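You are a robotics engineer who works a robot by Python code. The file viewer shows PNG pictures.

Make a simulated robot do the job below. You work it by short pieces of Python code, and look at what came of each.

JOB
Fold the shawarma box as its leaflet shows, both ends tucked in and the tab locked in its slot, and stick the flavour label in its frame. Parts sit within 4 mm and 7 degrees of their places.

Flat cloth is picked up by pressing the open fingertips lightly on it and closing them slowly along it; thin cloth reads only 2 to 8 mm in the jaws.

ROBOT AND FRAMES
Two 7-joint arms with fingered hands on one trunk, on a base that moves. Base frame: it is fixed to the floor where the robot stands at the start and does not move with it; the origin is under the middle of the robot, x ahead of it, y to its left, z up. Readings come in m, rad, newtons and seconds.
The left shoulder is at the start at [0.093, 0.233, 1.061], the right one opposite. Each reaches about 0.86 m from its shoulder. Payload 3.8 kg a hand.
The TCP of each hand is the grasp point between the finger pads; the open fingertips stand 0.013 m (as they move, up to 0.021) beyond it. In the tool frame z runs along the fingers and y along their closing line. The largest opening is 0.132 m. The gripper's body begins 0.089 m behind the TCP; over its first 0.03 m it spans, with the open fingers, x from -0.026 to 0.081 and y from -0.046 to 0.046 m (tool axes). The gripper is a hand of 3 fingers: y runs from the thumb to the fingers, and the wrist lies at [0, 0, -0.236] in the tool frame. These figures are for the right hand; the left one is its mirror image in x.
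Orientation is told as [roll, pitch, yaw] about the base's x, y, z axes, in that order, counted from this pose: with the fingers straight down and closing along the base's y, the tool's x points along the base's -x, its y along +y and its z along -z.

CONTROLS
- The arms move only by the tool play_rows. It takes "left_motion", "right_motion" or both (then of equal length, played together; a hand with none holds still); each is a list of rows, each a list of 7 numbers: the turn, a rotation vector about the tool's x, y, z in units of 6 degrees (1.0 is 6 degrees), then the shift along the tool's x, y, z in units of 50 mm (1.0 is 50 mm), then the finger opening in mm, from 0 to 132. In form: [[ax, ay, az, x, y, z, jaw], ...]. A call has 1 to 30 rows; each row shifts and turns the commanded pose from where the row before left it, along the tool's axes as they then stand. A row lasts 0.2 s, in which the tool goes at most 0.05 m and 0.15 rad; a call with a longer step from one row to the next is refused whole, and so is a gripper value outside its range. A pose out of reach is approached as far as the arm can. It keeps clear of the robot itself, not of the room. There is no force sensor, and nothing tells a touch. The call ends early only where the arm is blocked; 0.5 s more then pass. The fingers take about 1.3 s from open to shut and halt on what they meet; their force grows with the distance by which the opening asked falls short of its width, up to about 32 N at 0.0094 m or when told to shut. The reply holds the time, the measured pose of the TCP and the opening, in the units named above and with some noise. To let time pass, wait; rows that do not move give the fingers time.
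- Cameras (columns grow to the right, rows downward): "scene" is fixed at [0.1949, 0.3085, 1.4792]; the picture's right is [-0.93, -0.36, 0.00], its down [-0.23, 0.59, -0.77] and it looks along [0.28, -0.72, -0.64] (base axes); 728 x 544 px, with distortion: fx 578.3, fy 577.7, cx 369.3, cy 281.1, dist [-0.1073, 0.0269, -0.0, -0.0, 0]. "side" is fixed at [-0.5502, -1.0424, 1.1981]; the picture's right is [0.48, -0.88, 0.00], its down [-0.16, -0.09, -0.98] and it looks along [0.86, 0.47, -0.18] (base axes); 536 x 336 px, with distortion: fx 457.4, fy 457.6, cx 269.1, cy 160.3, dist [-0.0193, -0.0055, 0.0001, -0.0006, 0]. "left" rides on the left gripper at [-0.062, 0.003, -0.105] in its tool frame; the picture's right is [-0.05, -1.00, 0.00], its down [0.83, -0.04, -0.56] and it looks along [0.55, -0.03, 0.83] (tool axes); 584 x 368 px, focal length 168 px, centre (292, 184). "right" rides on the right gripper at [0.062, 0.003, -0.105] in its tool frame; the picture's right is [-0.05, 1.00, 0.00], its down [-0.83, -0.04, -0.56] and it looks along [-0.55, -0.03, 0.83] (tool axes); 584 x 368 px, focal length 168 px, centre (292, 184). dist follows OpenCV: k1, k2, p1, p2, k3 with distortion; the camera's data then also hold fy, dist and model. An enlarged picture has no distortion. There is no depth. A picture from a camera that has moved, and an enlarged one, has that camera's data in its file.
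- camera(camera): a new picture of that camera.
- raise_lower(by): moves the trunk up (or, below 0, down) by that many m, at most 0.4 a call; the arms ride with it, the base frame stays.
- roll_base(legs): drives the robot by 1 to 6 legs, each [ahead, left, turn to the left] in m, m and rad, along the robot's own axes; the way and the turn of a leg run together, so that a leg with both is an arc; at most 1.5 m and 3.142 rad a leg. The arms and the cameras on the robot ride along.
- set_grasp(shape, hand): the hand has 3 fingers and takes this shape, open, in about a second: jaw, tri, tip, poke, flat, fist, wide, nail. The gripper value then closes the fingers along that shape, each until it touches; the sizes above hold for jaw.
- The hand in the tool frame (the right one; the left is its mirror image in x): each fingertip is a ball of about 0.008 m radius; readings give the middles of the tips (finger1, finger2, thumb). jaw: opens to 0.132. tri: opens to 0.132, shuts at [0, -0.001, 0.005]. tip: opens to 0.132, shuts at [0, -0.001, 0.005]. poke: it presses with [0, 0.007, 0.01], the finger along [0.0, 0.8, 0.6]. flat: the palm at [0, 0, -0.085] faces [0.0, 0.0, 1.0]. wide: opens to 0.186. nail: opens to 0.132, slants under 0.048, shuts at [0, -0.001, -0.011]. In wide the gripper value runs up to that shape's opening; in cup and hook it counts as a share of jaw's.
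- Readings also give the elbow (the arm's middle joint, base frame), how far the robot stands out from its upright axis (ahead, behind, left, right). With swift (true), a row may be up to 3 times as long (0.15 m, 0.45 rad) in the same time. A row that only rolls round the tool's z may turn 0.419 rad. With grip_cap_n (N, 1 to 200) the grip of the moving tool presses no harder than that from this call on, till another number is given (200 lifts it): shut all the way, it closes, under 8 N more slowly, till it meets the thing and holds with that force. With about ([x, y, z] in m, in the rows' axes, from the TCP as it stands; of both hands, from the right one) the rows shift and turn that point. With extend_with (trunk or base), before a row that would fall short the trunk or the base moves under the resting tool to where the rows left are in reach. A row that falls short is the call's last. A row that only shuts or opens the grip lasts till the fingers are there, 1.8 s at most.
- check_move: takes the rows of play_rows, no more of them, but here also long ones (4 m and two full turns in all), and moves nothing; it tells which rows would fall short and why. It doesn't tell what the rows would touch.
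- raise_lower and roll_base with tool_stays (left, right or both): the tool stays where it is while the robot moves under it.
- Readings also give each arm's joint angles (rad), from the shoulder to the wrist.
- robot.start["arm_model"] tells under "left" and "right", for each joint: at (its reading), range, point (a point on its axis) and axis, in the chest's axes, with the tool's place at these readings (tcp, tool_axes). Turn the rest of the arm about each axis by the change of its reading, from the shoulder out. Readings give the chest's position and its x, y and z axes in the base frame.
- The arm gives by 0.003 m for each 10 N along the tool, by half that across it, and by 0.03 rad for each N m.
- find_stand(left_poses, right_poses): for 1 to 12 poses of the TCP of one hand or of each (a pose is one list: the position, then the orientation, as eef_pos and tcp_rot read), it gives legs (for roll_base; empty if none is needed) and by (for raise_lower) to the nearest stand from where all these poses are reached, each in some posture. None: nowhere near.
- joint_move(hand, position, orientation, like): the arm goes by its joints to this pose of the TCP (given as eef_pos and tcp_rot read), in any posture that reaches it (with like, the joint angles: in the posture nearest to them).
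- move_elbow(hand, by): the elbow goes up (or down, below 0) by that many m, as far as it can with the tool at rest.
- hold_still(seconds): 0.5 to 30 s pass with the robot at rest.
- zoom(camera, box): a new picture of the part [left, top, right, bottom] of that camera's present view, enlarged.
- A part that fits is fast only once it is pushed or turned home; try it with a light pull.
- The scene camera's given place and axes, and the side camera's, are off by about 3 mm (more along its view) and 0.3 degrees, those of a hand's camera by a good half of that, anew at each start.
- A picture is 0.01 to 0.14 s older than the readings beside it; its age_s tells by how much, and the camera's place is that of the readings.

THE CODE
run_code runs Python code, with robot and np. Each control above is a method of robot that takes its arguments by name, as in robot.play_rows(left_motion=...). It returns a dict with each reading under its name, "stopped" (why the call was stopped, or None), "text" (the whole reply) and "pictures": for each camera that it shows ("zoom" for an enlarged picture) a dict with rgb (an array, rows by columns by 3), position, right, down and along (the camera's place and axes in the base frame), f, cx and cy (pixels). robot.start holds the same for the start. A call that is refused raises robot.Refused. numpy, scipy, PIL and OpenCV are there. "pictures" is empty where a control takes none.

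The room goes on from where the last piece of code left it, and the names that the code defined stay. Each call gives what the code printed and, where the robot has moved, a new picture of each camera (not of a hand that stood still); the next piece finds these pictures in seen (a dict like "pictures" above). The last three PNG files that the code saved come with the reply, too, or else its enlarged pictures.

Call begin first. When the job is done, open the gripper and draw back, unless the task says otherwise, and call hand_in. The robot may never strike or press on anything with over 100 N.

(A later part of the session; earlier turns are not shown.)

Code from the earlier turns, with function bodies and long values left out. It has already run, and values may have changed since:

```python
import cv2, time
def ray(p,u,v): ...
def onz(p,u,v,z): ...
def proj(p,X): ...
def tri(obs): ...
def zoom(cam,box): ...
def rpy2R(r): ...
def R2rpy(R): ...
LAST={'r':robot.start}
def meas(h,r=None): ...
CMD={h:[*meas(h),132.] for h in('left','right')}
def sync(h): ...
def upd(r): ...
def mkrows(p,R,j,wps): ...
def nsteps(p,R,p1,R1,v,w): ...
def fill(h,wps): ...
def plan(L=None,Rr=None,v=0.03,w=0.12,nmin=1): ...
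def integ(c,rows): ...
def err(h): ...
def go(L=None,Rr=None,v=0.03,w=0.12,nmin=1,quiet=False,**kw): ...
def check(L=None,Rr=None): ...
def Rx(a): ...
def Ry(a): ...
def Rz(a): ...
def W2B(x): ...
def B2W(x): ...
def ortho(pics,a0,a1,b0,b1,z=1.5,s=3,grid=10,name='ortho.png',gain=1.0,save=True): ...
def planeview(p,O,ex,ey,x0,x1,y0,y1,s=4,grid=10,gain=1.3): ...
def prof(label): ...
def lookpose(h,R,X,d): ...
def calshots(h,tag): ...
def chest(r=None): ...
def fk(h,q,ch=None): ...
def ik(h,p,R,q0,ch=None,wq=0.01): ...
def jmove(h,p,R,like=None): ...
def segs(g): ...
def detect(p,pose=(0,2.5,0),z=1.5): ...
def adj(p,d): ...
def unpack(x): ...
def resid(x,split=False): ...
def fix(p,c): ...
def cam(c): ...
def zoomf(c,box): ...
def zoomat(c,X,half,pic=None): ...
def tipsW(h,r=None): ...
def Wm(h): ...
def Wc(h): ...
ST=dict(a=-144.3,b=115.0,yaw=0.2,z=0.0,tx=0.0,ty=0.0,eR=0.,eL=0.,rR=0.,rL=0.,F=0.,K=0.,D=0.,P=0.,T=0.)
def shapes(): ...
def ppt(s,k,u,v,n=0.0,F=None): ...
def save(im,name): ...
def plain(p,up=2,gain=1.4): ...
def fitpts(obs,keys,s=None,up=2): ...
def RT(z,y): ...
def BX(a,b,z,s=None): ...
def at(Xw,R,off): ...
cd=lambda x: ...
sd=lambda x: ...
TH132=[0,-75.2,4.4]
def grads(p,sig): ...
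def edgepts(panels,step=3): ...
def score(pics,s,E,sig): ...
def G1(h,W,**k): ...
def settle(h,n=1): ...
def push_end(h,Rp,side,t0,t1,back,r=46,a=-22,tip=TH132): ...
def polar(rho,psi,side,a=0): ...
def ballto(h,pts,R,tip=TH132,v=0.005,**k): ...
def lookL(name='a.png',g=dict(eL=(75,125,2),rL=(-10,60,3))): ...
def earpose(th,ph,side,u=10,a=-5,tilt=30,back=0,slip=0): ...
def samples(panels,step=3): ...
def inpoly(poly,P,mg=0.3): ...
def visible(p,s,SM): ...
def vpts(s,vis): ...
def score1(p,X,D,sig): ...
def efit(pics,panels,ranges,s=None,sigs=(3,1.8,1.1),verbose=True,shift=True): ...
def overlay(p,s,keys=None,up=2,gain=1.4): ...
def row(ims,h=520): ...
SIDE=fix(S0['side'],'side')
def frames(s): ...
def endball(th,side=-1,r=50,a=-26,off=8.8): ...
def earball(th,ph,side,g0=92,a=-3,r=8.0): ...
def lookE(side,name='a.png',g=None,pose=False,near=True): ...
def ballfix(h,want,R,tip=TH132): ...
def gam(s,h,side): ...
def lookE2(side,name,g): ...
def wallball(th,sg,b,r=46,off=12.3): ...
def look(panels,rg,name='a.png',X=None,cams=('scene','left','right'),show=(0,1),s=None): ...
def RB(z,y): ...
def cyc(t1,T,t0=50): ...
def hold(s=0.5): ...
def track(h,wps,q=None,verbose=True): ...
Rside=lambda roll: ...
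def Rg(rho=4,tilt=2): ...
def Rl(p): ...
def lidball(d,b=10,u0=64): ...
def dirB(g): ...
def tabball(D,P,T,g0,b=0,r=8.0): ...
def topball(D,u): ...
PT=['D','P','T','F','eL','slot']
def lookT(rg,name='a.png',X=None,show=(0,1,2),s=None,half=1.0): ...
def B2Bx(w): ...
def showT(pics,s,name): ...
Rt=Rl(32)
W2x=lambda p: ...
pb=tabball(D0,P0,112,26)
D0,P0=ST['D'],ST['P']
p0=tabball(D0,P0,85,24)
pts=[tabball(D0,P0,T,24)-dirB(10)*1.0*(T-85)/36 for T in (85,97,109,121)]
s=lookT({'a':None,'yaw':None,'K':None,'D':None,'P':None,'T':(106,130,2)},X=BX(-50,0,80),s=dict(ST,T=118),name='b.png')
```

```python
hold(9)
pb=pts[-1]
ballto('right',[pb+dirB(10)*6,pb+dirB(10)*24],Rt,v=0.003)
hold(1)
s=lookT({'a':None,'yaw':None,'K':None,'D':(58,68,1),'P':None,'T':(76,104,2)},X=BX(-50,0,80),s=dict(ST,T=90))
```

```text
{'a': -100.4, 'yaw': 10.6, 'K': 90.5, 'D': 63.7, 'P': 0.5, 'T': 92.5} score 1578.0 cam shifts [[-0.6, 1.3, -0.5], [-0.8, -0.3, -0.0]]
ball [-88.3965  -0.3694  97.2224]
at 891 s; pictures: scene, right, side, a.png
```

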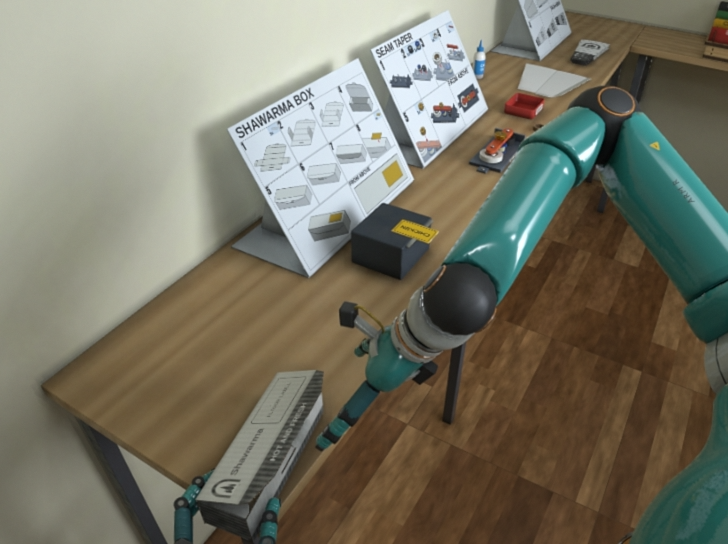

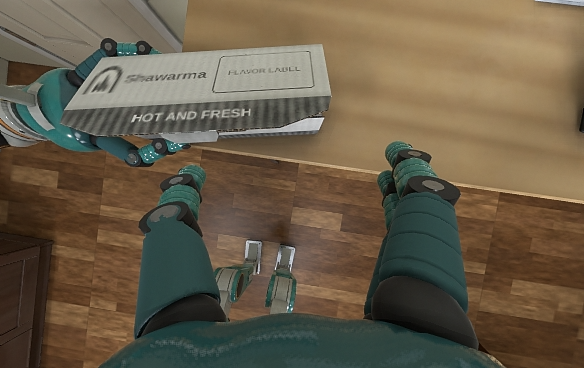

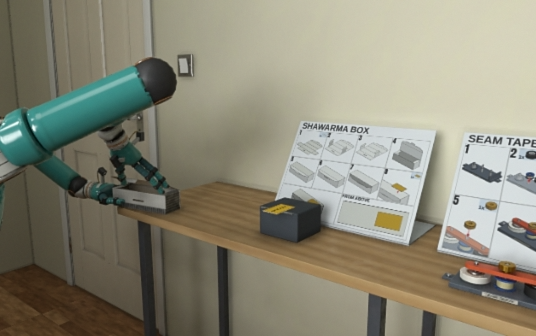

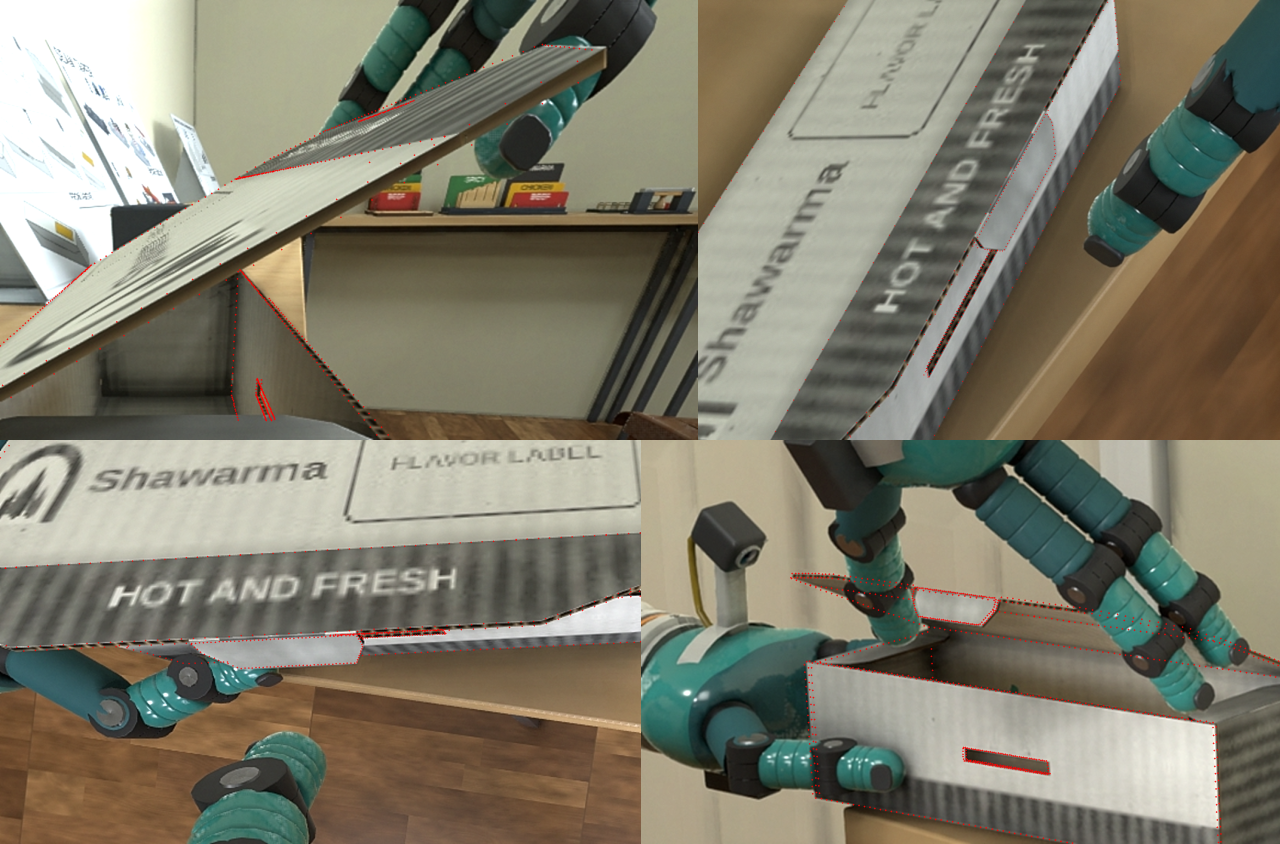

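```python
ST.update(s)
def flapball(D,P,u=22,b=30,r=8.0,s=None): return ppt(dict(s or ST,D=D,P=P),'P',u,b,-1.6-r)
print('F top',W2x(ppt(ST,'F',57.1,0,0)),W2x(ppt(ST,'F',57.1,0,-1.6)),'slot',W2x(ppt(ST,'F',26.3,0,-1.6)),W2x(ppt(ST,'F',31.7,0,-1.6)))
print('ear top',W2x(ppt(ST,'rR',10,0,-1.6)),W2x(ppt(ST,'rL',10,0,-1.6)))
for D in (89.5,90.5):
  for P in (0,60,66,70,75,80,90):
    t=dict(ST,D=D,P=P); print(D,P,'lid end',W2x(ppt(t,'D',70,0,0)),'tab tip',W2x(ppt(t,'T',11,0,0)),W2x(ppt(t,'T',11,0,-1.6)),'root',W2x(ppt(t,'T',0,0,0)),'ball',W2x(flapball(D,P)))
Rf=RB(Rz(-12)@np.array([sd(32),0,-cd(32)]),Rz(-12)@np.array([0,-1,0]))
for D,P in ((64,0),(90,0),(90,45),(90,90)):
    p=at(flapball(D,P),Rf,TH132); print(D,P,[B2Bx(p+Rf@np.array(t)).round() for t in LAST['r']['right_fingertips']])
print('left tips',[B2Bx(t).round(1) for t in tipsW('left')])
```

```text
F top [-32.9  -0.   57.9] [-34.5  -0.   57.9] slot [-34.5  -0.   27.1] [-34.5  -0.   32.5]
ear top [ -0.  -95.5  57.2] [ 0.  95.4 57.6]
89.5 0 lid end [-36.8   0.   58.3] tab tip [-63.7   0.   48.1] [-65.3   0.   48.1] root [-64.2   0.   59.1] ball [-58.8  30.   67.9]
89.5 60 lid end [-36.8   0.   58.3] tab tip [-40.8   0.   30.3] [-41.5   0.   28.9] root [-50.5   0.   35.4] ball [-55.4  30.   44.4]
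89.5 66 lid end [-36.8   0.   58.3] tab tip [-37.8   0.   30. ] [-38.3   0.   28.5] root [-48.    0.   34.1] ball [-53.8  30.   42.6]
89.5 70 lid end [-36.8   0.   58.3] tab tip [-35.7   0.   30. ] [-36.2   0.   28.5] root [-46.2  -0.   33.4] ball [-52.6  30.   41.4]
89.5 75 lid end [-36.8   0.   58.3] tab tip [-33.2   0.   30.2] [-33.5   0.   28.7] root [-43.9   0.   32.6] ball [-51.   30.   40.1]
89.5 80 lid end [-36.8   0.   58.3] tab tip [-30.7   0.   30.7] [-30.9   0.   29.1] root [-41.6   0.   32.1] ball [-49.3  30.   39. ]
89.5 90 lid end [-36.8   0.   58.3] tab tip [-25.9   0.   32.2] [-25.8   0.   30.6] root [-36.8  -0.   31.7] ball [-45.6  30.   37.1]
90.5 0 lid end [-36.8   0.   57.1] tab tip [-63.5   0.   46.4] [-65.1   0.   46.3] root [-64.2   0.   57.4] ball [-59.   30.   66.3]
90.5 60 lid end [-36.8   0.   57.1] tab tip [-40.3   0.   29. ] [-41.    0.   27.6] root [-50.1   0.   33.9] ball [-55.2  30.   42.9]
90.5 66 lid end [-36.8   0.   57.1] tab tip [-37.2   0.   28.8] [-37.8   0.   27.3] root [-47.5   0.   32.7] ball [-53.5  30.   41.1]
90.5 70 lid end [-36.8   0.   57.1] tab tip [-35.2   0.   28.8] [-35.7   0.   27.3] root [-45.8   0.   32. ] ball [-52.3  30.   39.9]
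90.5 75 lid end [-36.8   0.   57.1] tab tip [-32.7   0.   29.1] [-33.    0.   27.5] root [-43.5   0.   31.3] ball [-50.7  30.   38.6]
90.5 80 lid end [-36.8   0.   57.1] tab tip [-30.2   0.   29.6] [-30.4   0.   28. ] root [-41.1   0.   30.8] ball [-48.9  30.   37.5]
90.5 90 lid end [-36.8   0.   57.1] tab tip [-25.4   0.   31.1] [-25.3   0.   29.5] root [-36.4   0.   30.5] ball [-45.2  30.   35.7]
64 0 [array([  78., -131.,    1.]), array([  78., -131.,    1.]), array([  78., -131.,    1.])]
90 0 [array([  78., -131.,    1.]), array([  78., -131.,    1.]), array([  78., -131.,    1.])]
90 45 [array([  78., -131.,    1.]), array([  78., -131.,    1.]), array([  78., -131.,    1.])]
90 90 [array([  78., -131.,    1.]), array([  78., -131.,    1.]), array([  78., -131.,    1.])]
left tips [array([41.6, 58.3, 38.9]), array([42.2, 60.6, 14.6]), array([-40.6,  60.3,  21.5])]
at 891 s; pictures: none, as the robot has not moved
```

```python
def flapball(D,P,u=22,b=28,r=8.0,s=None): return ppt(dict(s or ST,D=D,P=P),'P',u,b,-1.6-r)
for D,P in ((64,0),(90,0),(90,45),(90,90)):
    p=at(flapball(D,P),Rf,TH132); print(D,P,[B2Bx(B2W(p+Rf@np.array(t))).round() for t in LAST['r']['right_fingertips']])
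p0=flapball(63.7,0.5,u=23)
W=[(at(BX(-88,10,125),Rf,TH132),Rf),(at(p0+np.array([0,0,12]),Rf,TH132),Rf)]
track('right',W)
G1('right',W,v=0.012,quiet=True); settle('right')
print(B2Bx(tipsW('right')[2]),W2x(p0))
pts=[flapball(D,0.5,u=23) for D in (64,72,80,86)]+[flapball(89.8,P,u=23-P/30) for P in (2,10,20,30)]
ballto('right',pts,Rf,v=0.004)
s=lookT({'a':None,'yaw':None,'K':None,'D':None,'P':(16,40,2),'T':None},X=BX(-45,0,50),s=dict(ST,D=89.8,P=28))
```

```text
64 0 [array([ -66., -120.,  112.]), array([ -87., -116.,  100.]), array([-47.,  28., 107.])]
90 0 [array([ -79., -120.,   72.]), array([-100., -116.,   60.]), array([-60.,  28.,  67.])]
90 45 [array([ -79., -120.,   54.]), array([ -99., -116.,   42.]), array([-59.,  28.,  49.])]
90 90 [array([ -66., -120.,   41.]), array([ -86., -116.,   30.]), array([-46.,  28.,  36.])]
[ 2.54  1.07 -1.74  2.23 -1.78  1.3   0.19] 0.0 elbow [-349. -248.  416.] wrist [-318.   36.  329.]
[ 2.5   0.97 -1.74  2.06 -1.78  1.27  0.13] 0.0 elbow [-332. -221.  408.] wrist [-281.   61.  323.]
[-46.1445  28.3626 118.5094] [-46.9  28.  107.3]
{'a': -103.4, 'yaw': 10.6, 'K': 88.2, 'D': 93.4, 'P': 20.6, 'T': 97.1} score 1023.7 cam shifts [[-0.1, -0.1, -0.3], [-0.2, 0.7, -0.8]]
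ball [-58.3624  30.7306  58.1036]
at 899 s; pictures: scene, right, side, a.png
```

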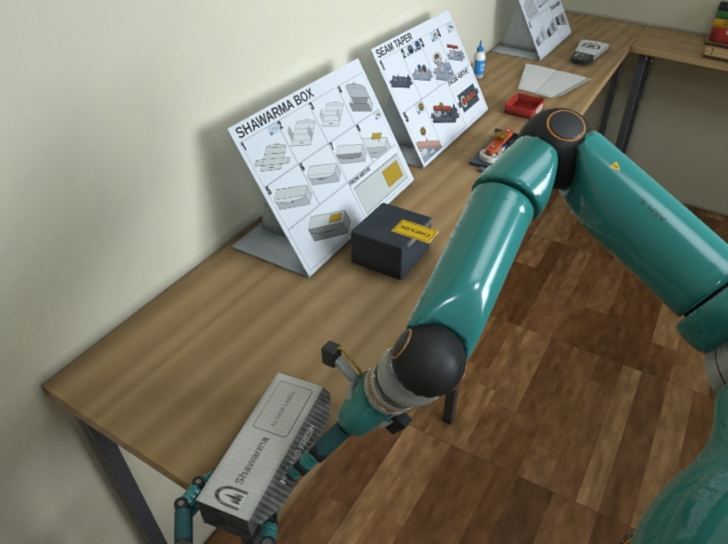

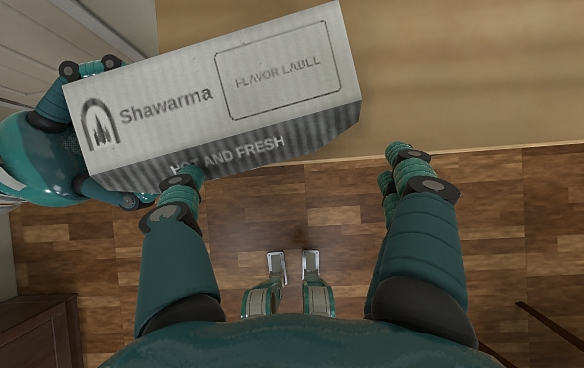

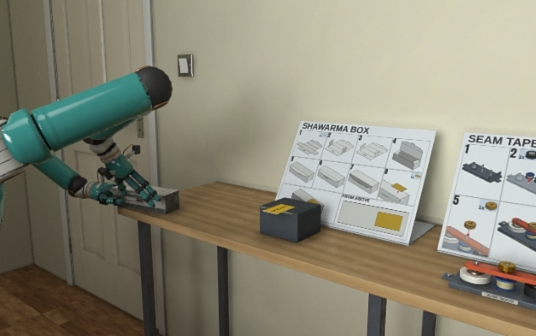

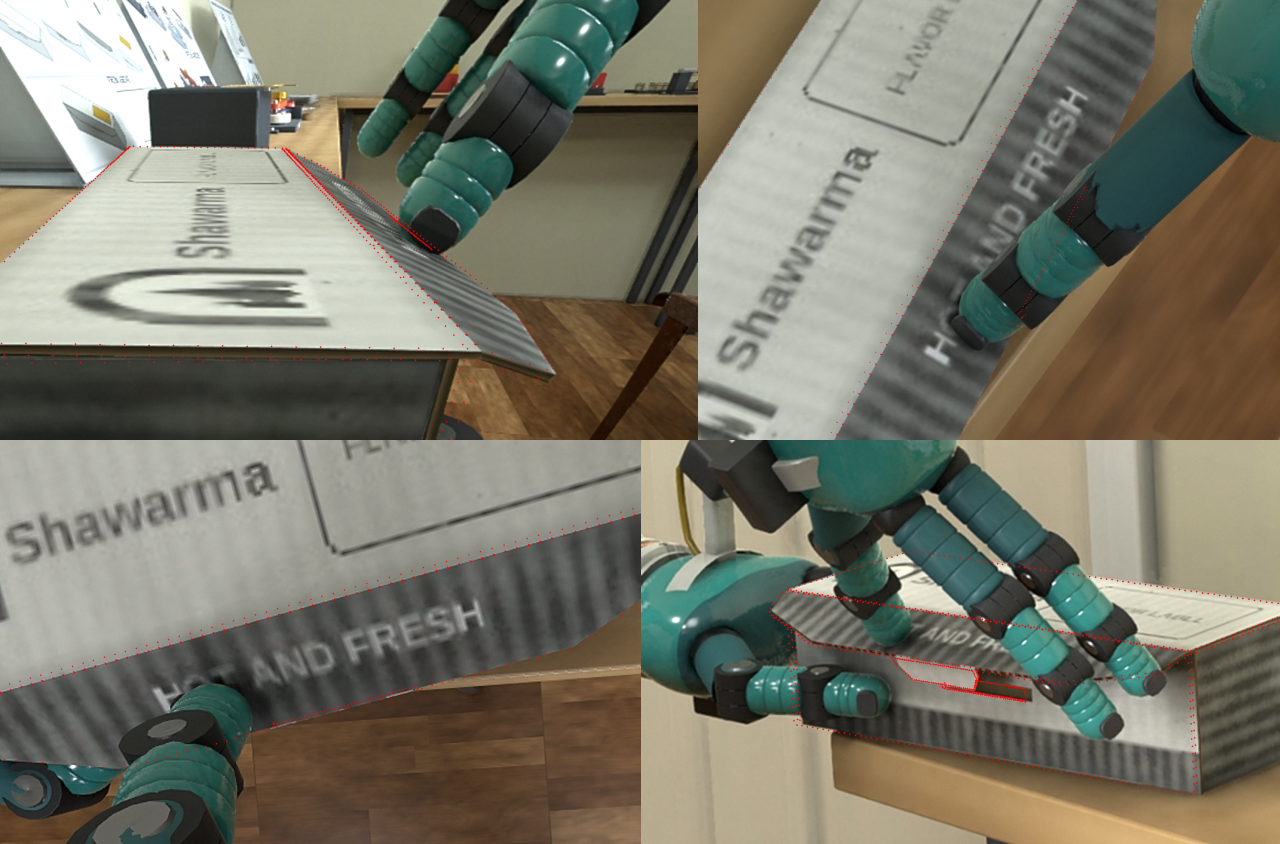

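```python
pics=LAST['pics']
PT2=PT+['eR']
s2=efit(pics,PT2,{'a':None,'b':None,'yaw':None,'ty':(-6,3,1),'z':None,'K':None,'D':None,'P':(16,36,2),'T':None},s=dict(ST,D=90,P=24))
ims=[overlay(p,s2,PT2) for p in pics]; save(np.vstack([row(ims[:2],440)[:,:1280],row(ims[2:],404)[:,:1280]]),'a.png')
print(err('left'),LAST['r']['left_gripper_width'],err('right'))
```

```text
{'a': -101.9, 'b': 113.3, 'yaw': 10.7, 'ty': -1.2, 'z': 0.6, 'K': 88.7, 'D': 92.0, 'P': 21.4, 'T': 93.5} score 1062.4 cam shifts [[-0.2, -1.4, 0.9], [-0.3, -0.1, -0.5]]
(array([ 0.6, -0.2,  1.9]), array([-0.1185, -0.0687,  0.0522])) 0.0646 (array([0.9856, 1.6776, 1.4492]), array([ 0.7784, -0.3094, -0.3651]))
at 899 s; pictures: a.png
```

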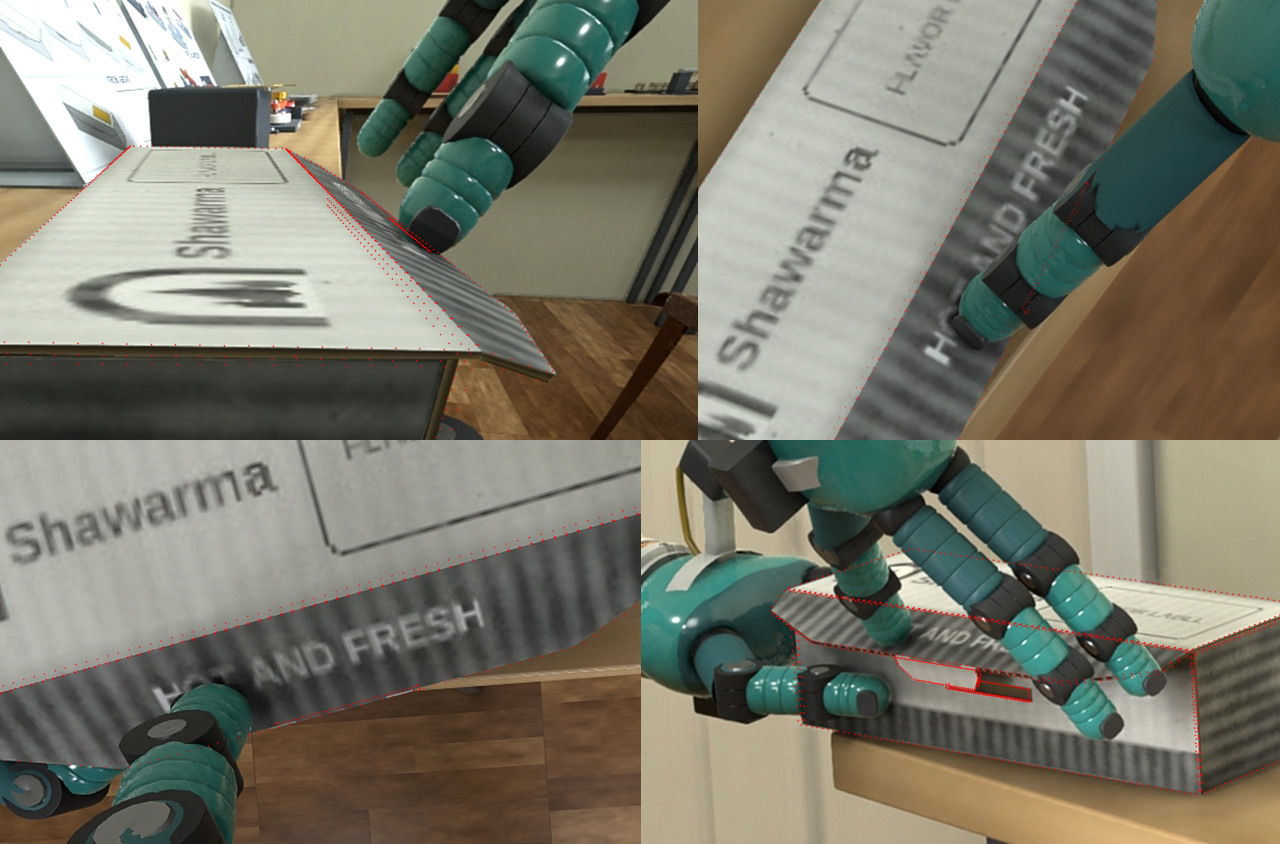

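```python
hold(3)
for Ps in ((36,42),(48,54),(58,62)):
    ballto('right',[flapball(89.8,P,u=22) for P in Ps],Rf,v=0.001); hold(4)
PTold=PT; PT=PT2
RG={'a':None,'b':None,'yaw':None,'ty':None,'z':None,'K':None,'D':None,'T':None}
s=lookT(dict(RG,P=(44,66,2)),X=BX(-45,0,45),s=dict(ST,D=90.5,P=55))
print(err('left'),LAST['r']['left_gripper_width'],err('right'))
```

```text
{'a': -101.1, 'b': 113.1, 'yaw': 11.2, 'ty': -0.6, 'z': 0.1, 'K': 87.7, 'D': 93.5, 'T': 98.6, 'P': 60.8} score 823.3 cam shifts [[0.2, -0.0, -0.4], [-0.0, 0.0, 0.7]]
ball [-54.685   29.0892  44.7984]
(array([ 1.2, -0.4,  1.8]), array([-0.0586,  0.0317,  0.2279])) 0.0646 (array([0.168 , 0.522 , 1.1349]), array([0.5527, 0.035 , 0.3677]))
at 918 s; pictures: scene, right, side, a.png
```

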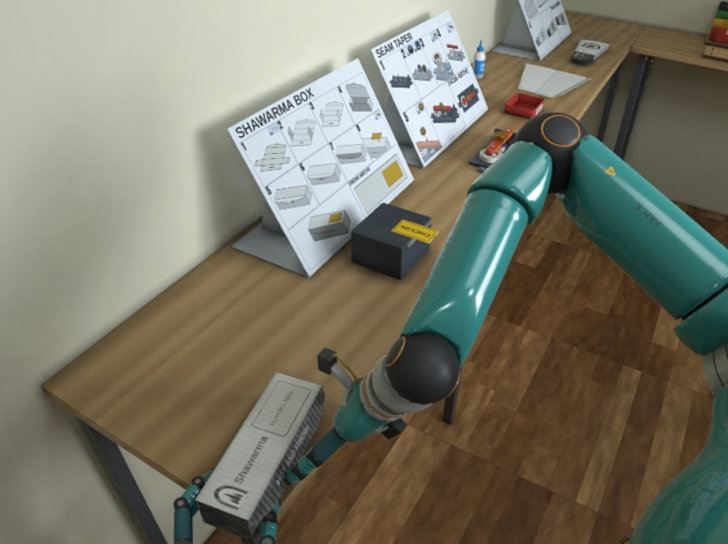

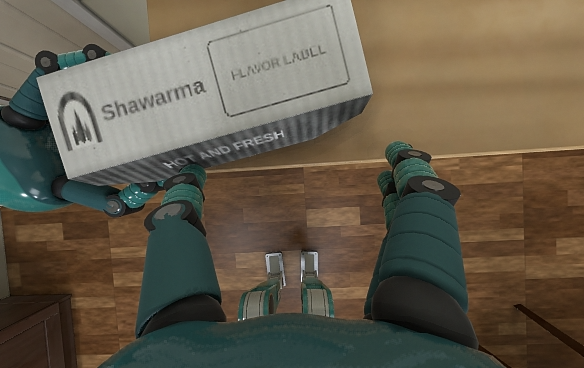

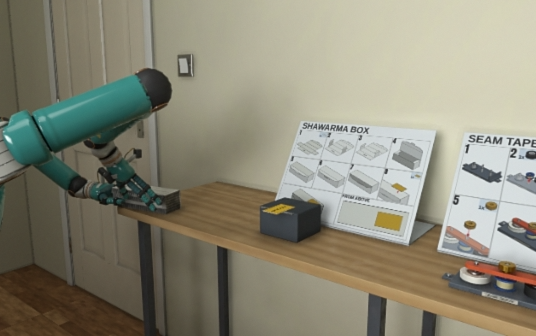

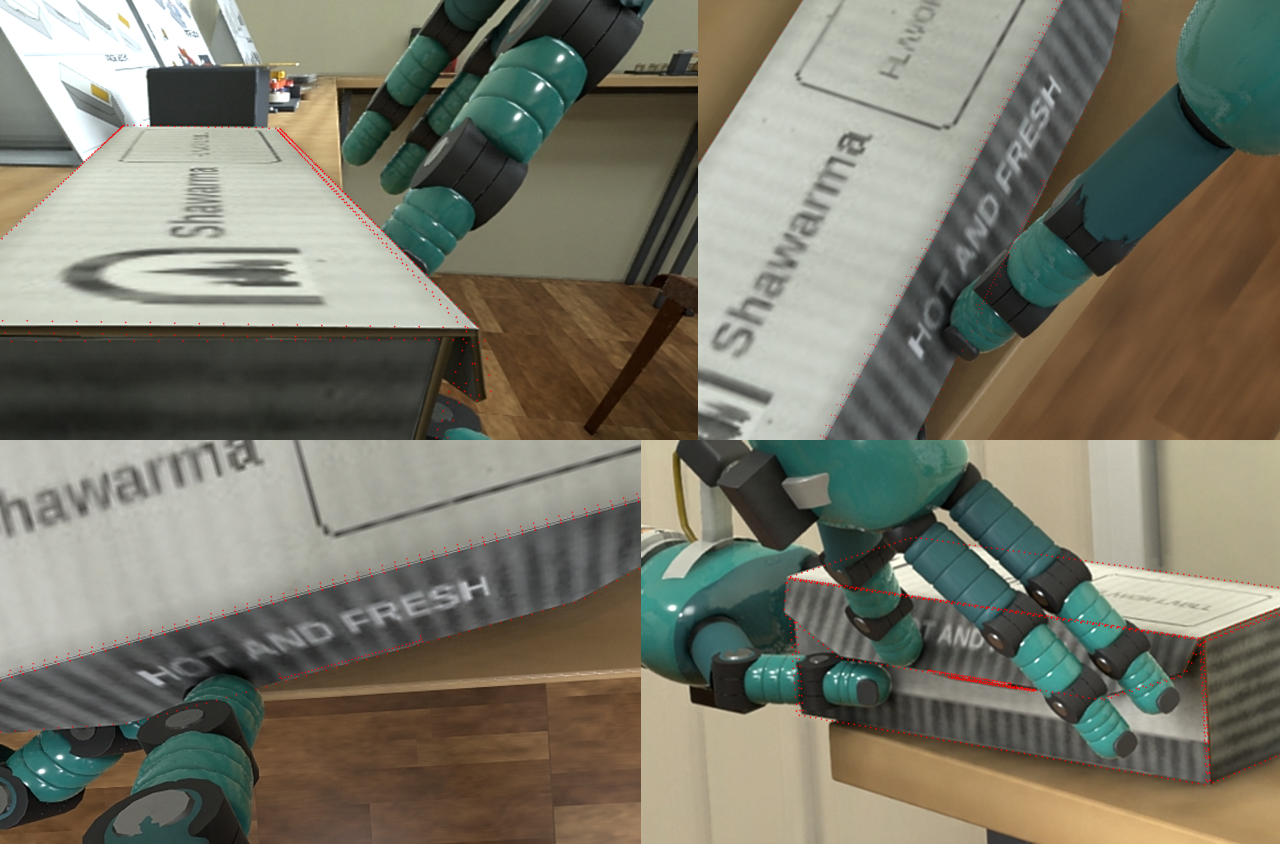

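```python
X=W2B(BX(-38,0,30))
pz=[zoomat('side',X,20,SIDE) for i in range(3)]
im=np.mean([p['rgb'].astype(float) for p in pz],0); im=np.clip(im*1.25,0,255).astype(np.uint8)
p=dict(pz[0],rgb=im)
print(im.shape)
pl=zoomat('left',W2B(BX(-40,60,40)),45)
save(np.vstack([row([im,overlay(p,s,['T','slot','P'])],400)[:,:1270],np.pad(row([pl['rgb']],400),((0,0),(0,1270-row([pl['rgb']],400).shape[1]),(0,0)))]),'a.png')
t=s; print(W2x(ppt(t,'T',11,0,0)),W2x(ppt(t,'T',11,0,-1.6)),W2x(ppt(t,'F',26.3,0,-1.6)),W2x(ppt(t,'F',31.7,0,-1.6)))
```

```text
(332, 536, 3)
[-37.8  -1.6  29.6] [-38.3  -1.6  28. ] [-35.7  -1.6  26.9] [-35.7  -1.6  32.3]
at 918 s; pictures: a.png
```

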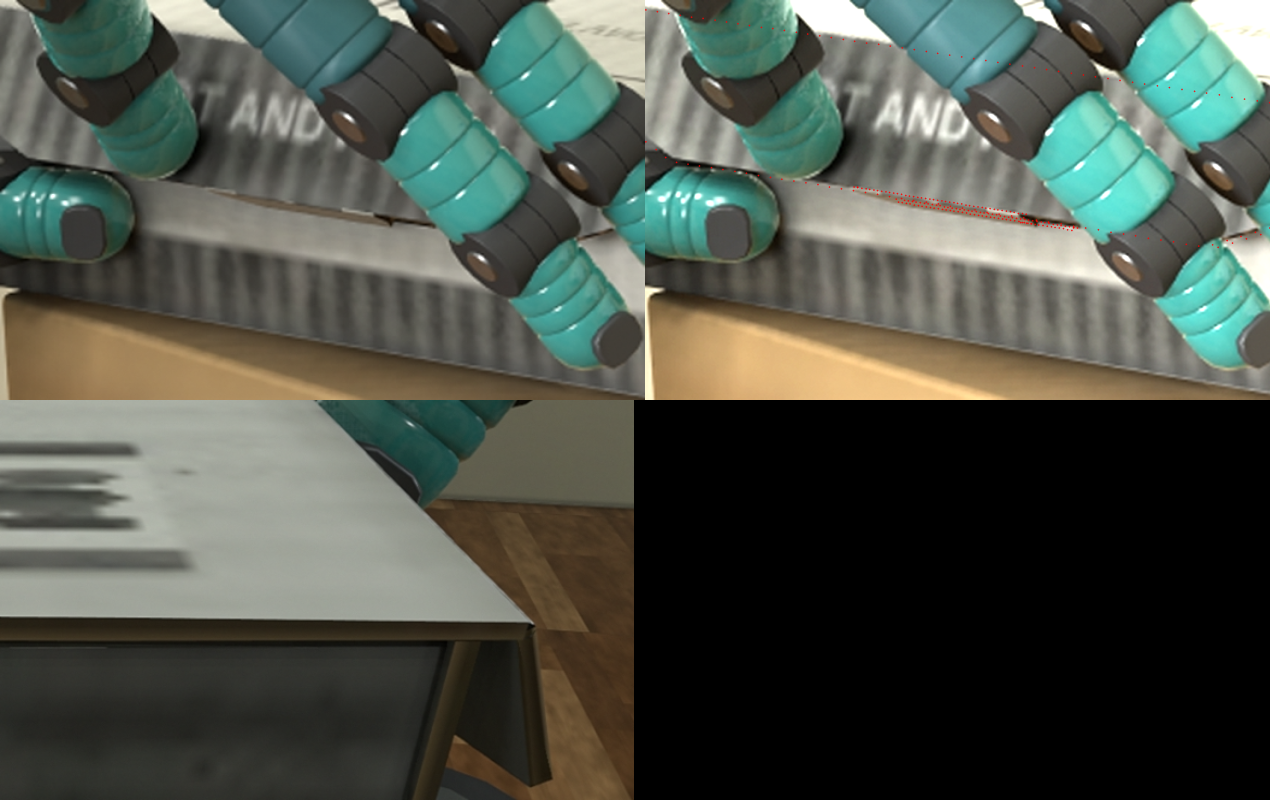

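```python
def sideslot(name='c.png',s_=None,n=4,half=16,X=None):
    X=W2B(BX(-36,-8,30) if X is None else X)
    pz=[zoomat('side',X,half,SIDE) for i in range(n)]
    im=np.mean([p['rgb'].astype(float) for p in pz],0); im=np.clip(im*1.3,0,255).astype(np.uint8)
    p=dict(pz[0],rgb=im); return p
pA=sideslot()
pb=B2W(CMD['right'][0]+CMD['right'][1]@np.array(TH132)/1000); print(W2x(pb))
up=BX(cd(60),0,sd(60))-BX(0,0,0)
ballto('right',[pb+up*3.0],Rf,v=0.0008); hold(1)
pB=sideslot()
s=lookT(dict(RG,P=None),X=BX(-45,0,45),s=s)
save(row([pA['rgb'],pB['rgb']],396),'b.png')
t=s; print(W2x(ppt(t,'T',11,0,0)),W2x(ppt(t,'T',11,0,-1.6)),W2x(ppt(t,'F',26.3,0,-1.6)),W2x(ppt(t,'F',31.7,0,-1.6)))
print(err('left'),LAST['r']['left_gripper_width'],err('right'))
```

```text
[-54.8  28.   43.3]
{'a': -101.0, 'b': 113.0, 'yaw': 11.4, 'ty': 0.3, 'z': 0.3, 'K': 87.5, 'D': 93.8, 'T': 101.0, 'P': 61.3} score 833.9 cam shifts [[-0.1, 0.3, -0.7], [-0.9, -0.7, 0.8]]
ball [-54.3201  28.0922  46.4906]
[-36.6  -1.9  30.5] [-37.1  -1.9  29. ] [-35.2  -1.9  27.6] [-35.2  -1.9  33. ]
(array([ 0.2, -0.9,  1.4]), array([-0.0852,  0.1493,  0.2293])) 0.0647 (array([0.3681, 1.0067, 0.0369]), array([0.2665, 0.0932, 0.4151]))
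at 920 s; pictures: scene, side, a.png, b.png
```

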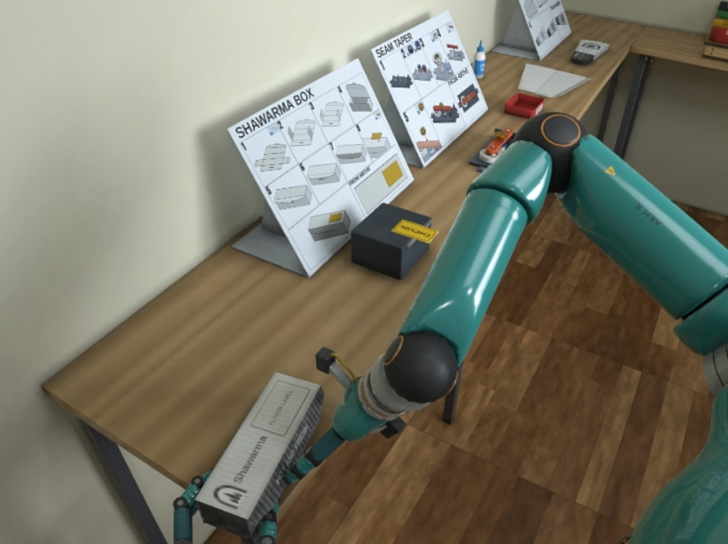

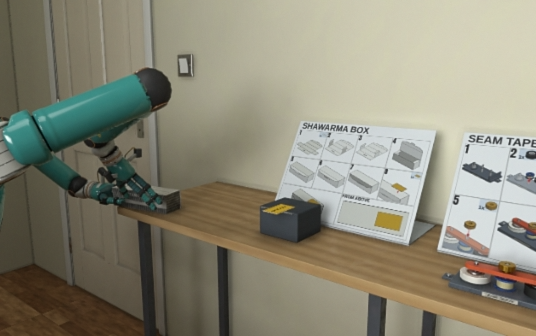

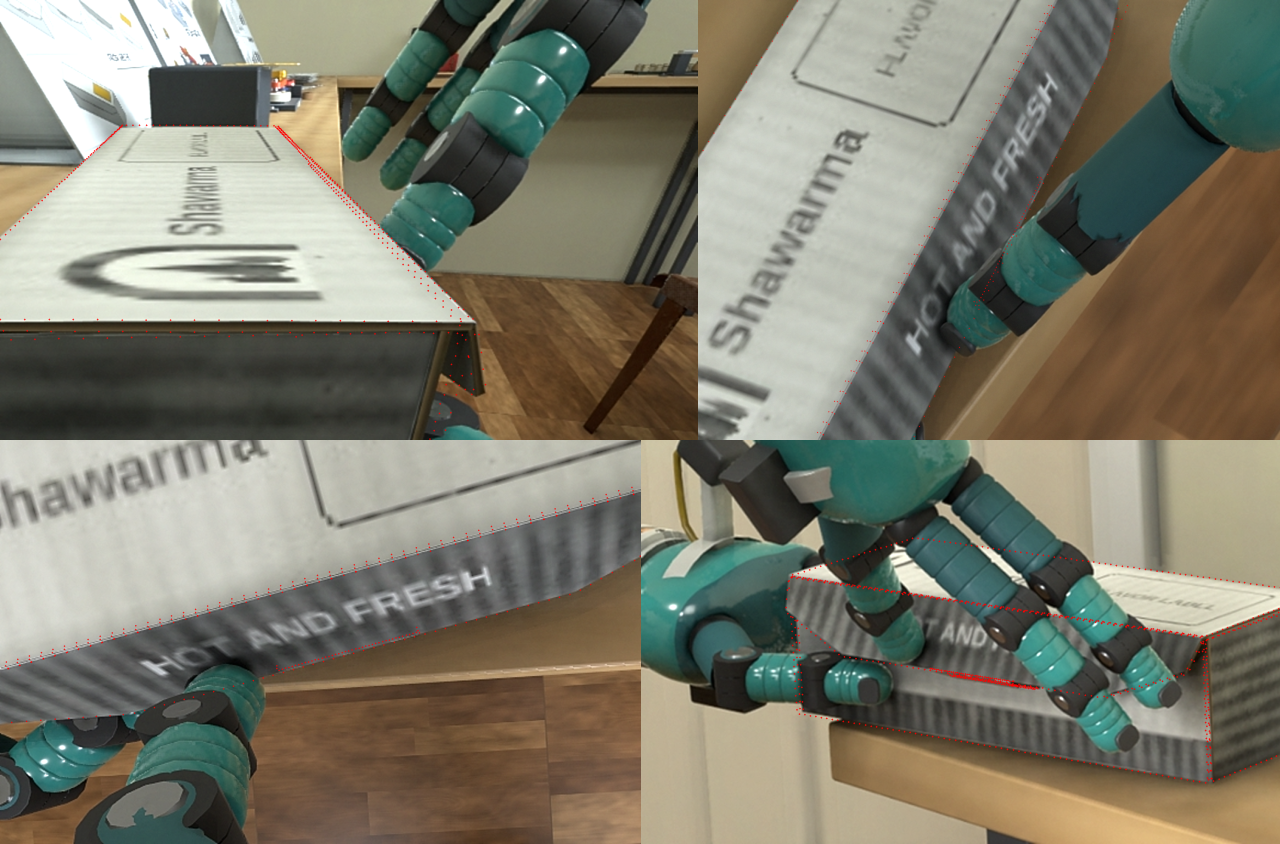

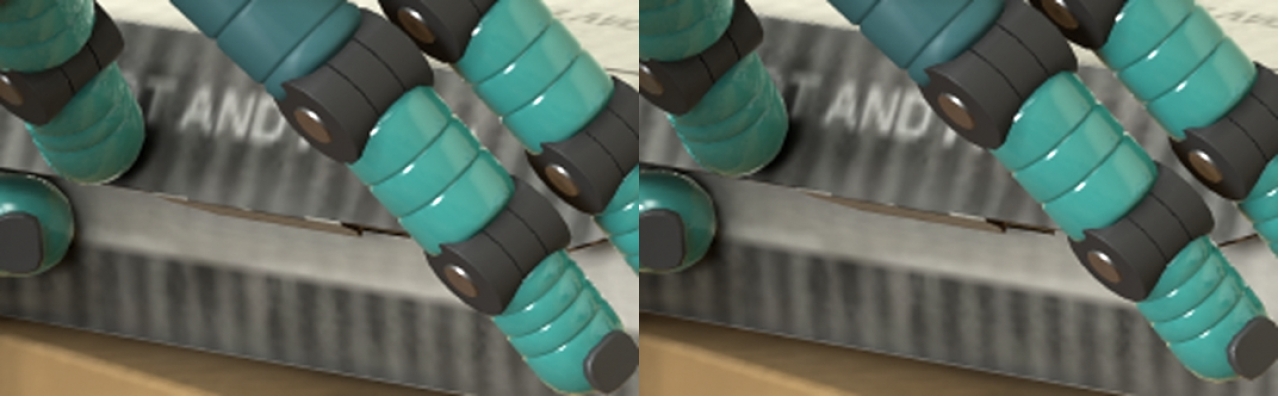

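```python
def mark(p,pts,sc=2.4,col=(255,0,0)):
    im=cv2.resize(p['rgb'],None,fx=sc,fy=sc,interpolation=cv2.INTER_CUBIC)
    for X in pts:
        u,v=proj(p,W2B(X))[0]; cv2.circle(im,(int((u+.5)*sc),int((v+.5)*sc)),2,col,-1)
    return im
t=dict(s,T=92.5)
pts=[ppt(t,'F',26.3,b,-1.6) for b in (22.2,0,-16,-22.2)]+[ppt(t,'T',11,b,-1.6) for b in (16,-16)]+[ppt(t,'T',0,b,-1.6) for b in (21,-21)]+[ppt(t,'P',28.2,b,-1.6) for b in (40,-30)]
print([np.round((proj(pB,W2B(X))[0]+.5)*2.4) for X in pts]); print([W2x(X) for X in pts])
save(mark(pB,pts)[:,:1280],'a.png')
```

```text
[array([417., 413.]), array([615., 444.]), array([759., 467.]), array([816., 476.]), array([451., 430.]), array([738., 476.]), array([319., 397.]), array([697., 458.]), array([147., 359.]), array([776., 459.])]
[array([-35.5,  20.3,  27.6]), array([-35.2,  -1.9,  27.6]), array([-35. , -17.9,  27.6]), array([-34.9, -24.1,  27.6]), array([-38. ,  14.1,  27.5]), array([-37.6, -17.9,  27.5]), array([-48. ,  19. ,  32.2]), array([-47.5, -23. ,  32.2]), array([-48.6,  38. ,  33.3]), array([-47.7, -32. ,  33.3])]
at 920 s; pictures: a.png
```

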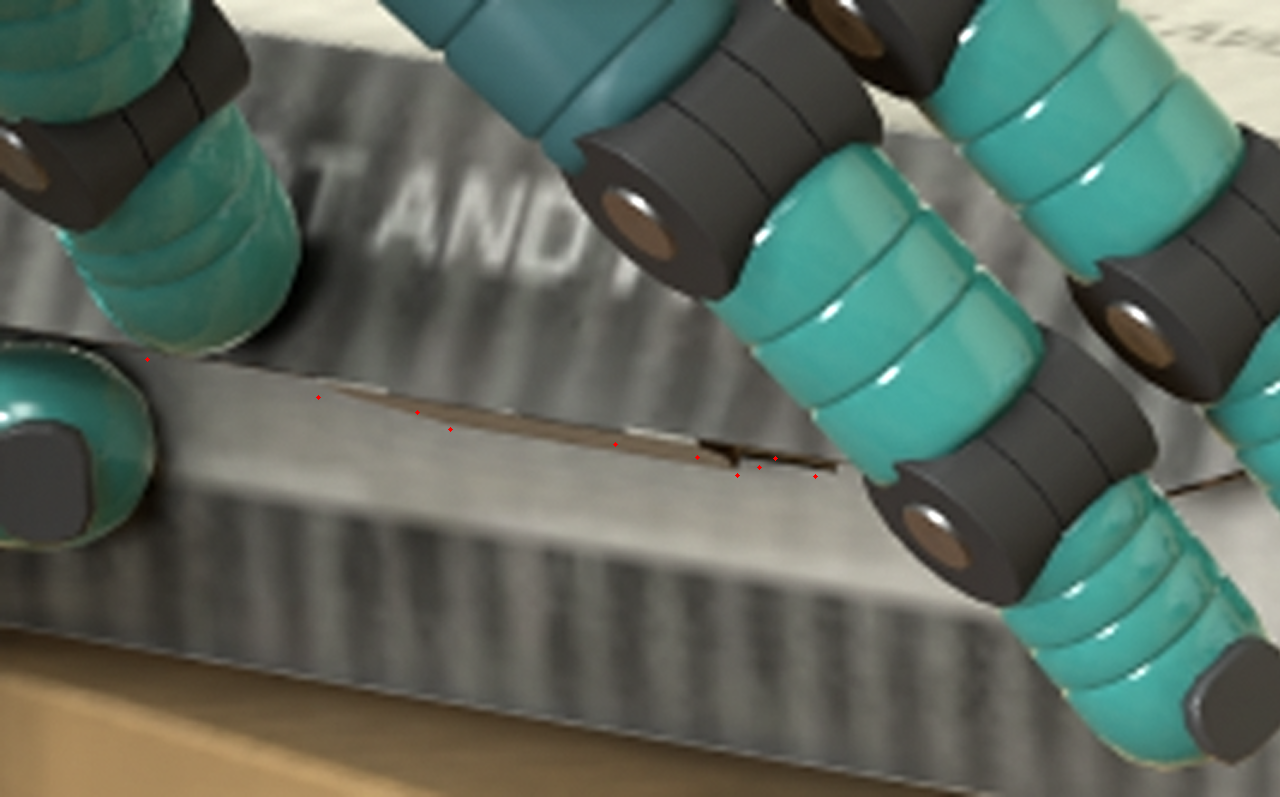

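```python
def ballnow(): return B2W(CMD['right'][0]+CMD['right'][1]@np.array(TH132)/1000)
def dB(a,b,z): return BX(a,b,z)-BX(0,0,0)
ballto('right',[ballnow()+dB(3.0,0,1.3)],Rf,v=0.0006); hold(2)
pB=sideslot()
s=lookT(dict(RG,P=None,T=None),X=BX(-45,0,45),s=dict(s,P=68,T=93),name='b.png')
save(mark(pB,[])[:,:1280],'a.png')
print(err('left'),LAST['r']['left_gripper_width'],err('right'))
```

```text
{'a': -99.9, 'b': 112.2, 'yaw': 11.6, 'ty': 0.2, 'z': 0.4, 'K': 87.6, 'D': 93.8, 'T': 95.9, 'P': 64.7} score 830.2 cam shifts [[0.3, 0.1, -0.6], [0.2, -0.0, 0.2]]
ball [-53.514   28.7724  47.1358]
(array([ 0.3, -0.9,  1.6]), array([-0.1184,  0.1962,  0.2865])) 0.0647 (array([-1.8317,  1.6759, -0.3631]), array([0.098 , 0.2437, 0.4085]))
at 924 s; pictures: scene, side, b.png, a.png
```

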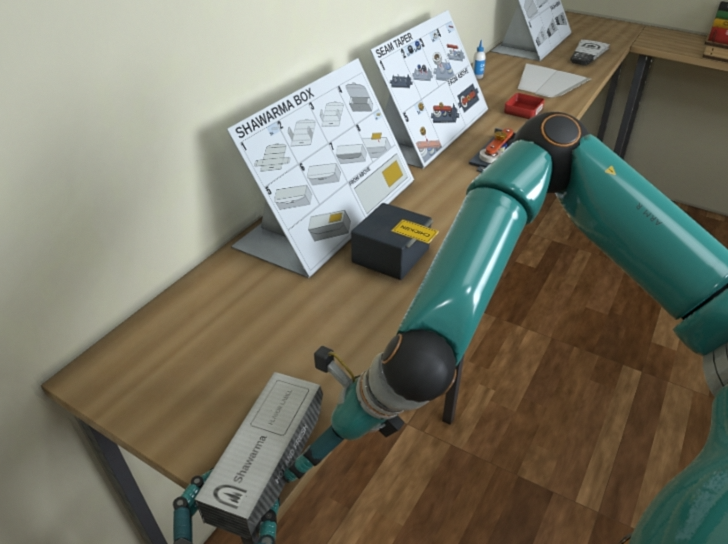

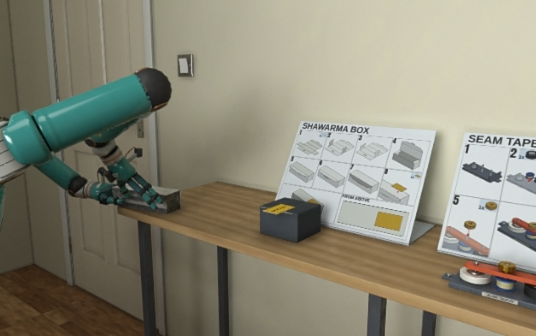

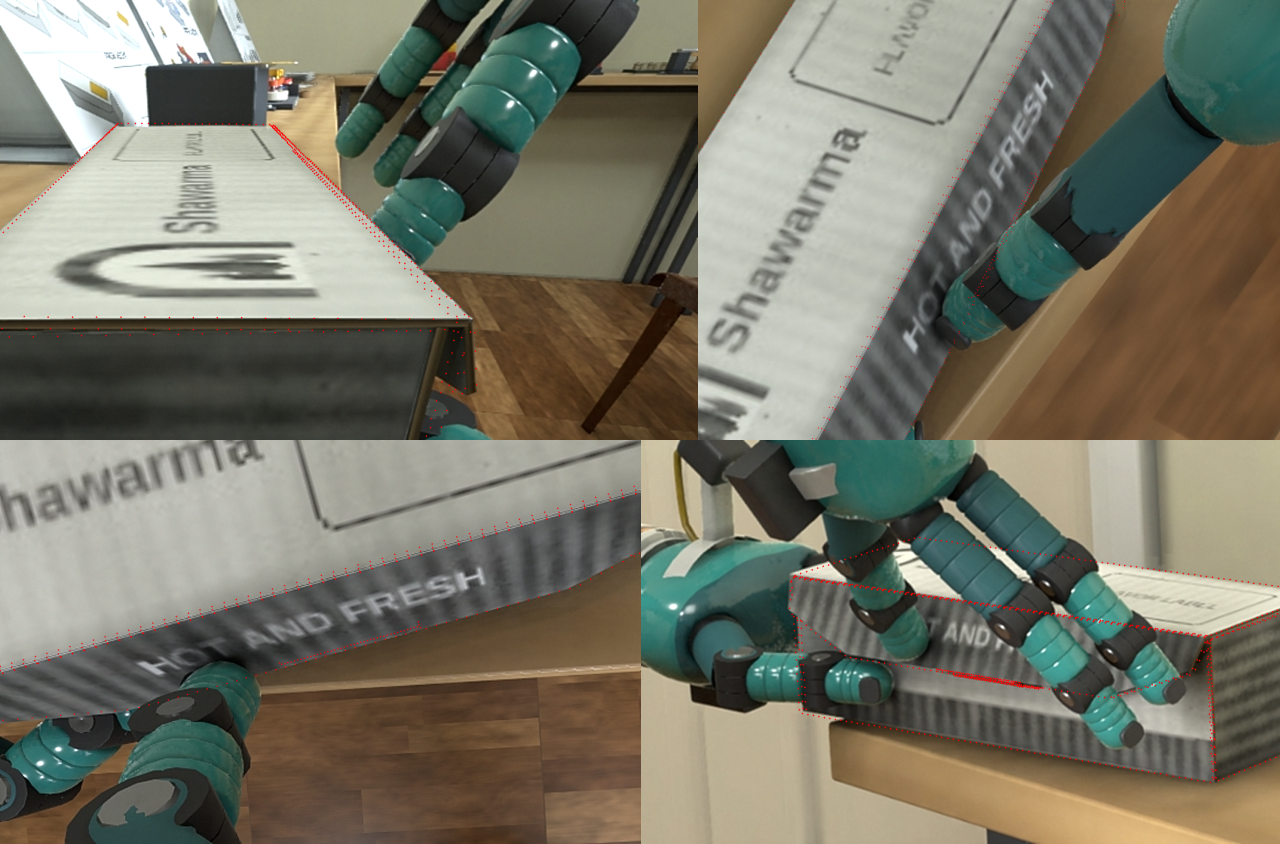

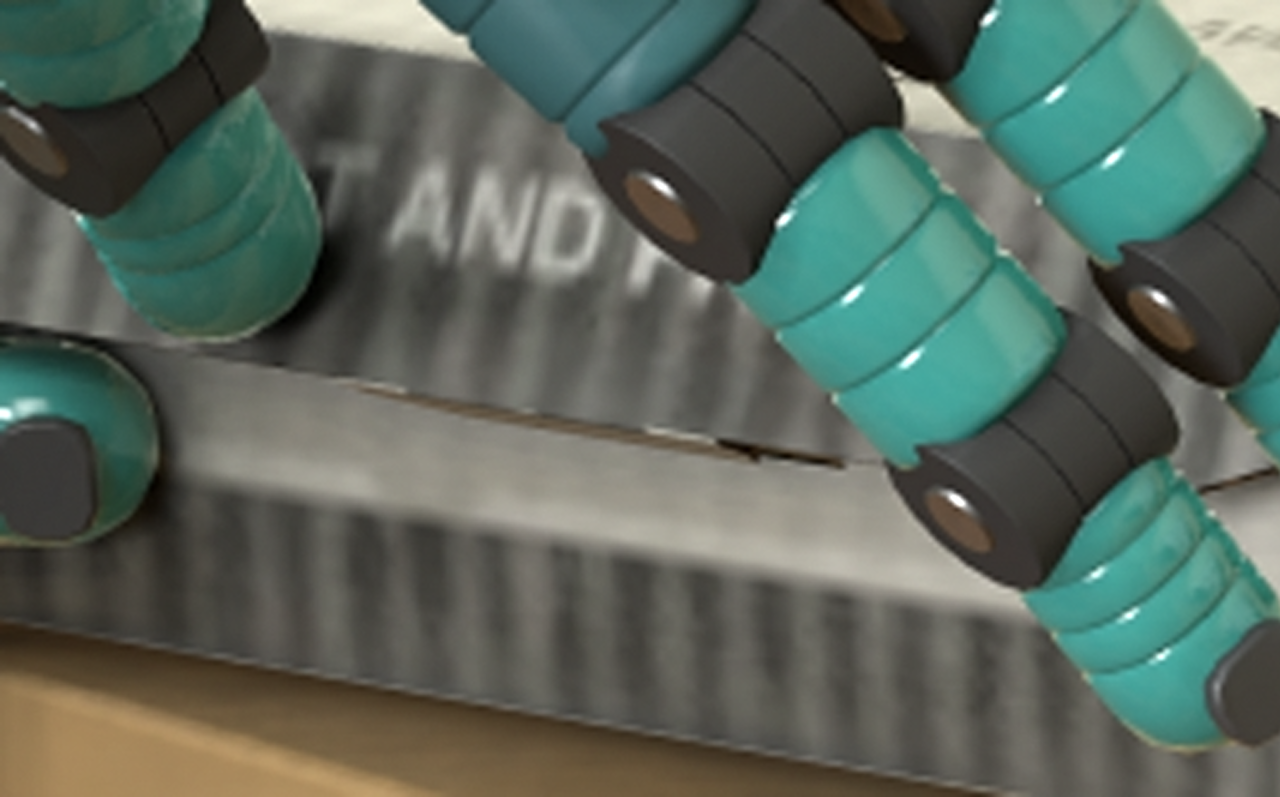

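```python
ballto('right',[ballnow()+dB(3.5,0,1.3)],Rf,v=0.0005); hold(3)
pB=sideslot()
s=lookT(dict(RG,P=None,T=None),X=BX(-45,0,45),s=dict(s,P=71,T=93),name='b.png')
save(mark(pB,[])[:,:1280],'a.png')
print(err('left'),LAST['r']['left_gripper_width'],err('right'))
```

```text
{'a': -99.1, 'b': 112.4, 'yaw': 11.7, 'ty': 0.0, 'z': 1.2, 'K': 87.7, 'D': 93.6, 'T': 92.4, 'P': 71.9} score 812.1 cam shifts [[0.2, 0.6, -0.2], [-0.9, 0.1, 1.3]]
ball [-47.0254  27.1431  47.2576]
(array([0.3, 0.3, 1. ]), array([-0.0995,  0.1407,  0.3433])) 0.0647 (array([ 0.3685,  0.3401, -0.5631]), array([0.0502, 0.2532, 0.3782]))
at 929 s; pictures: scene, right, side, b.png, a.png
```

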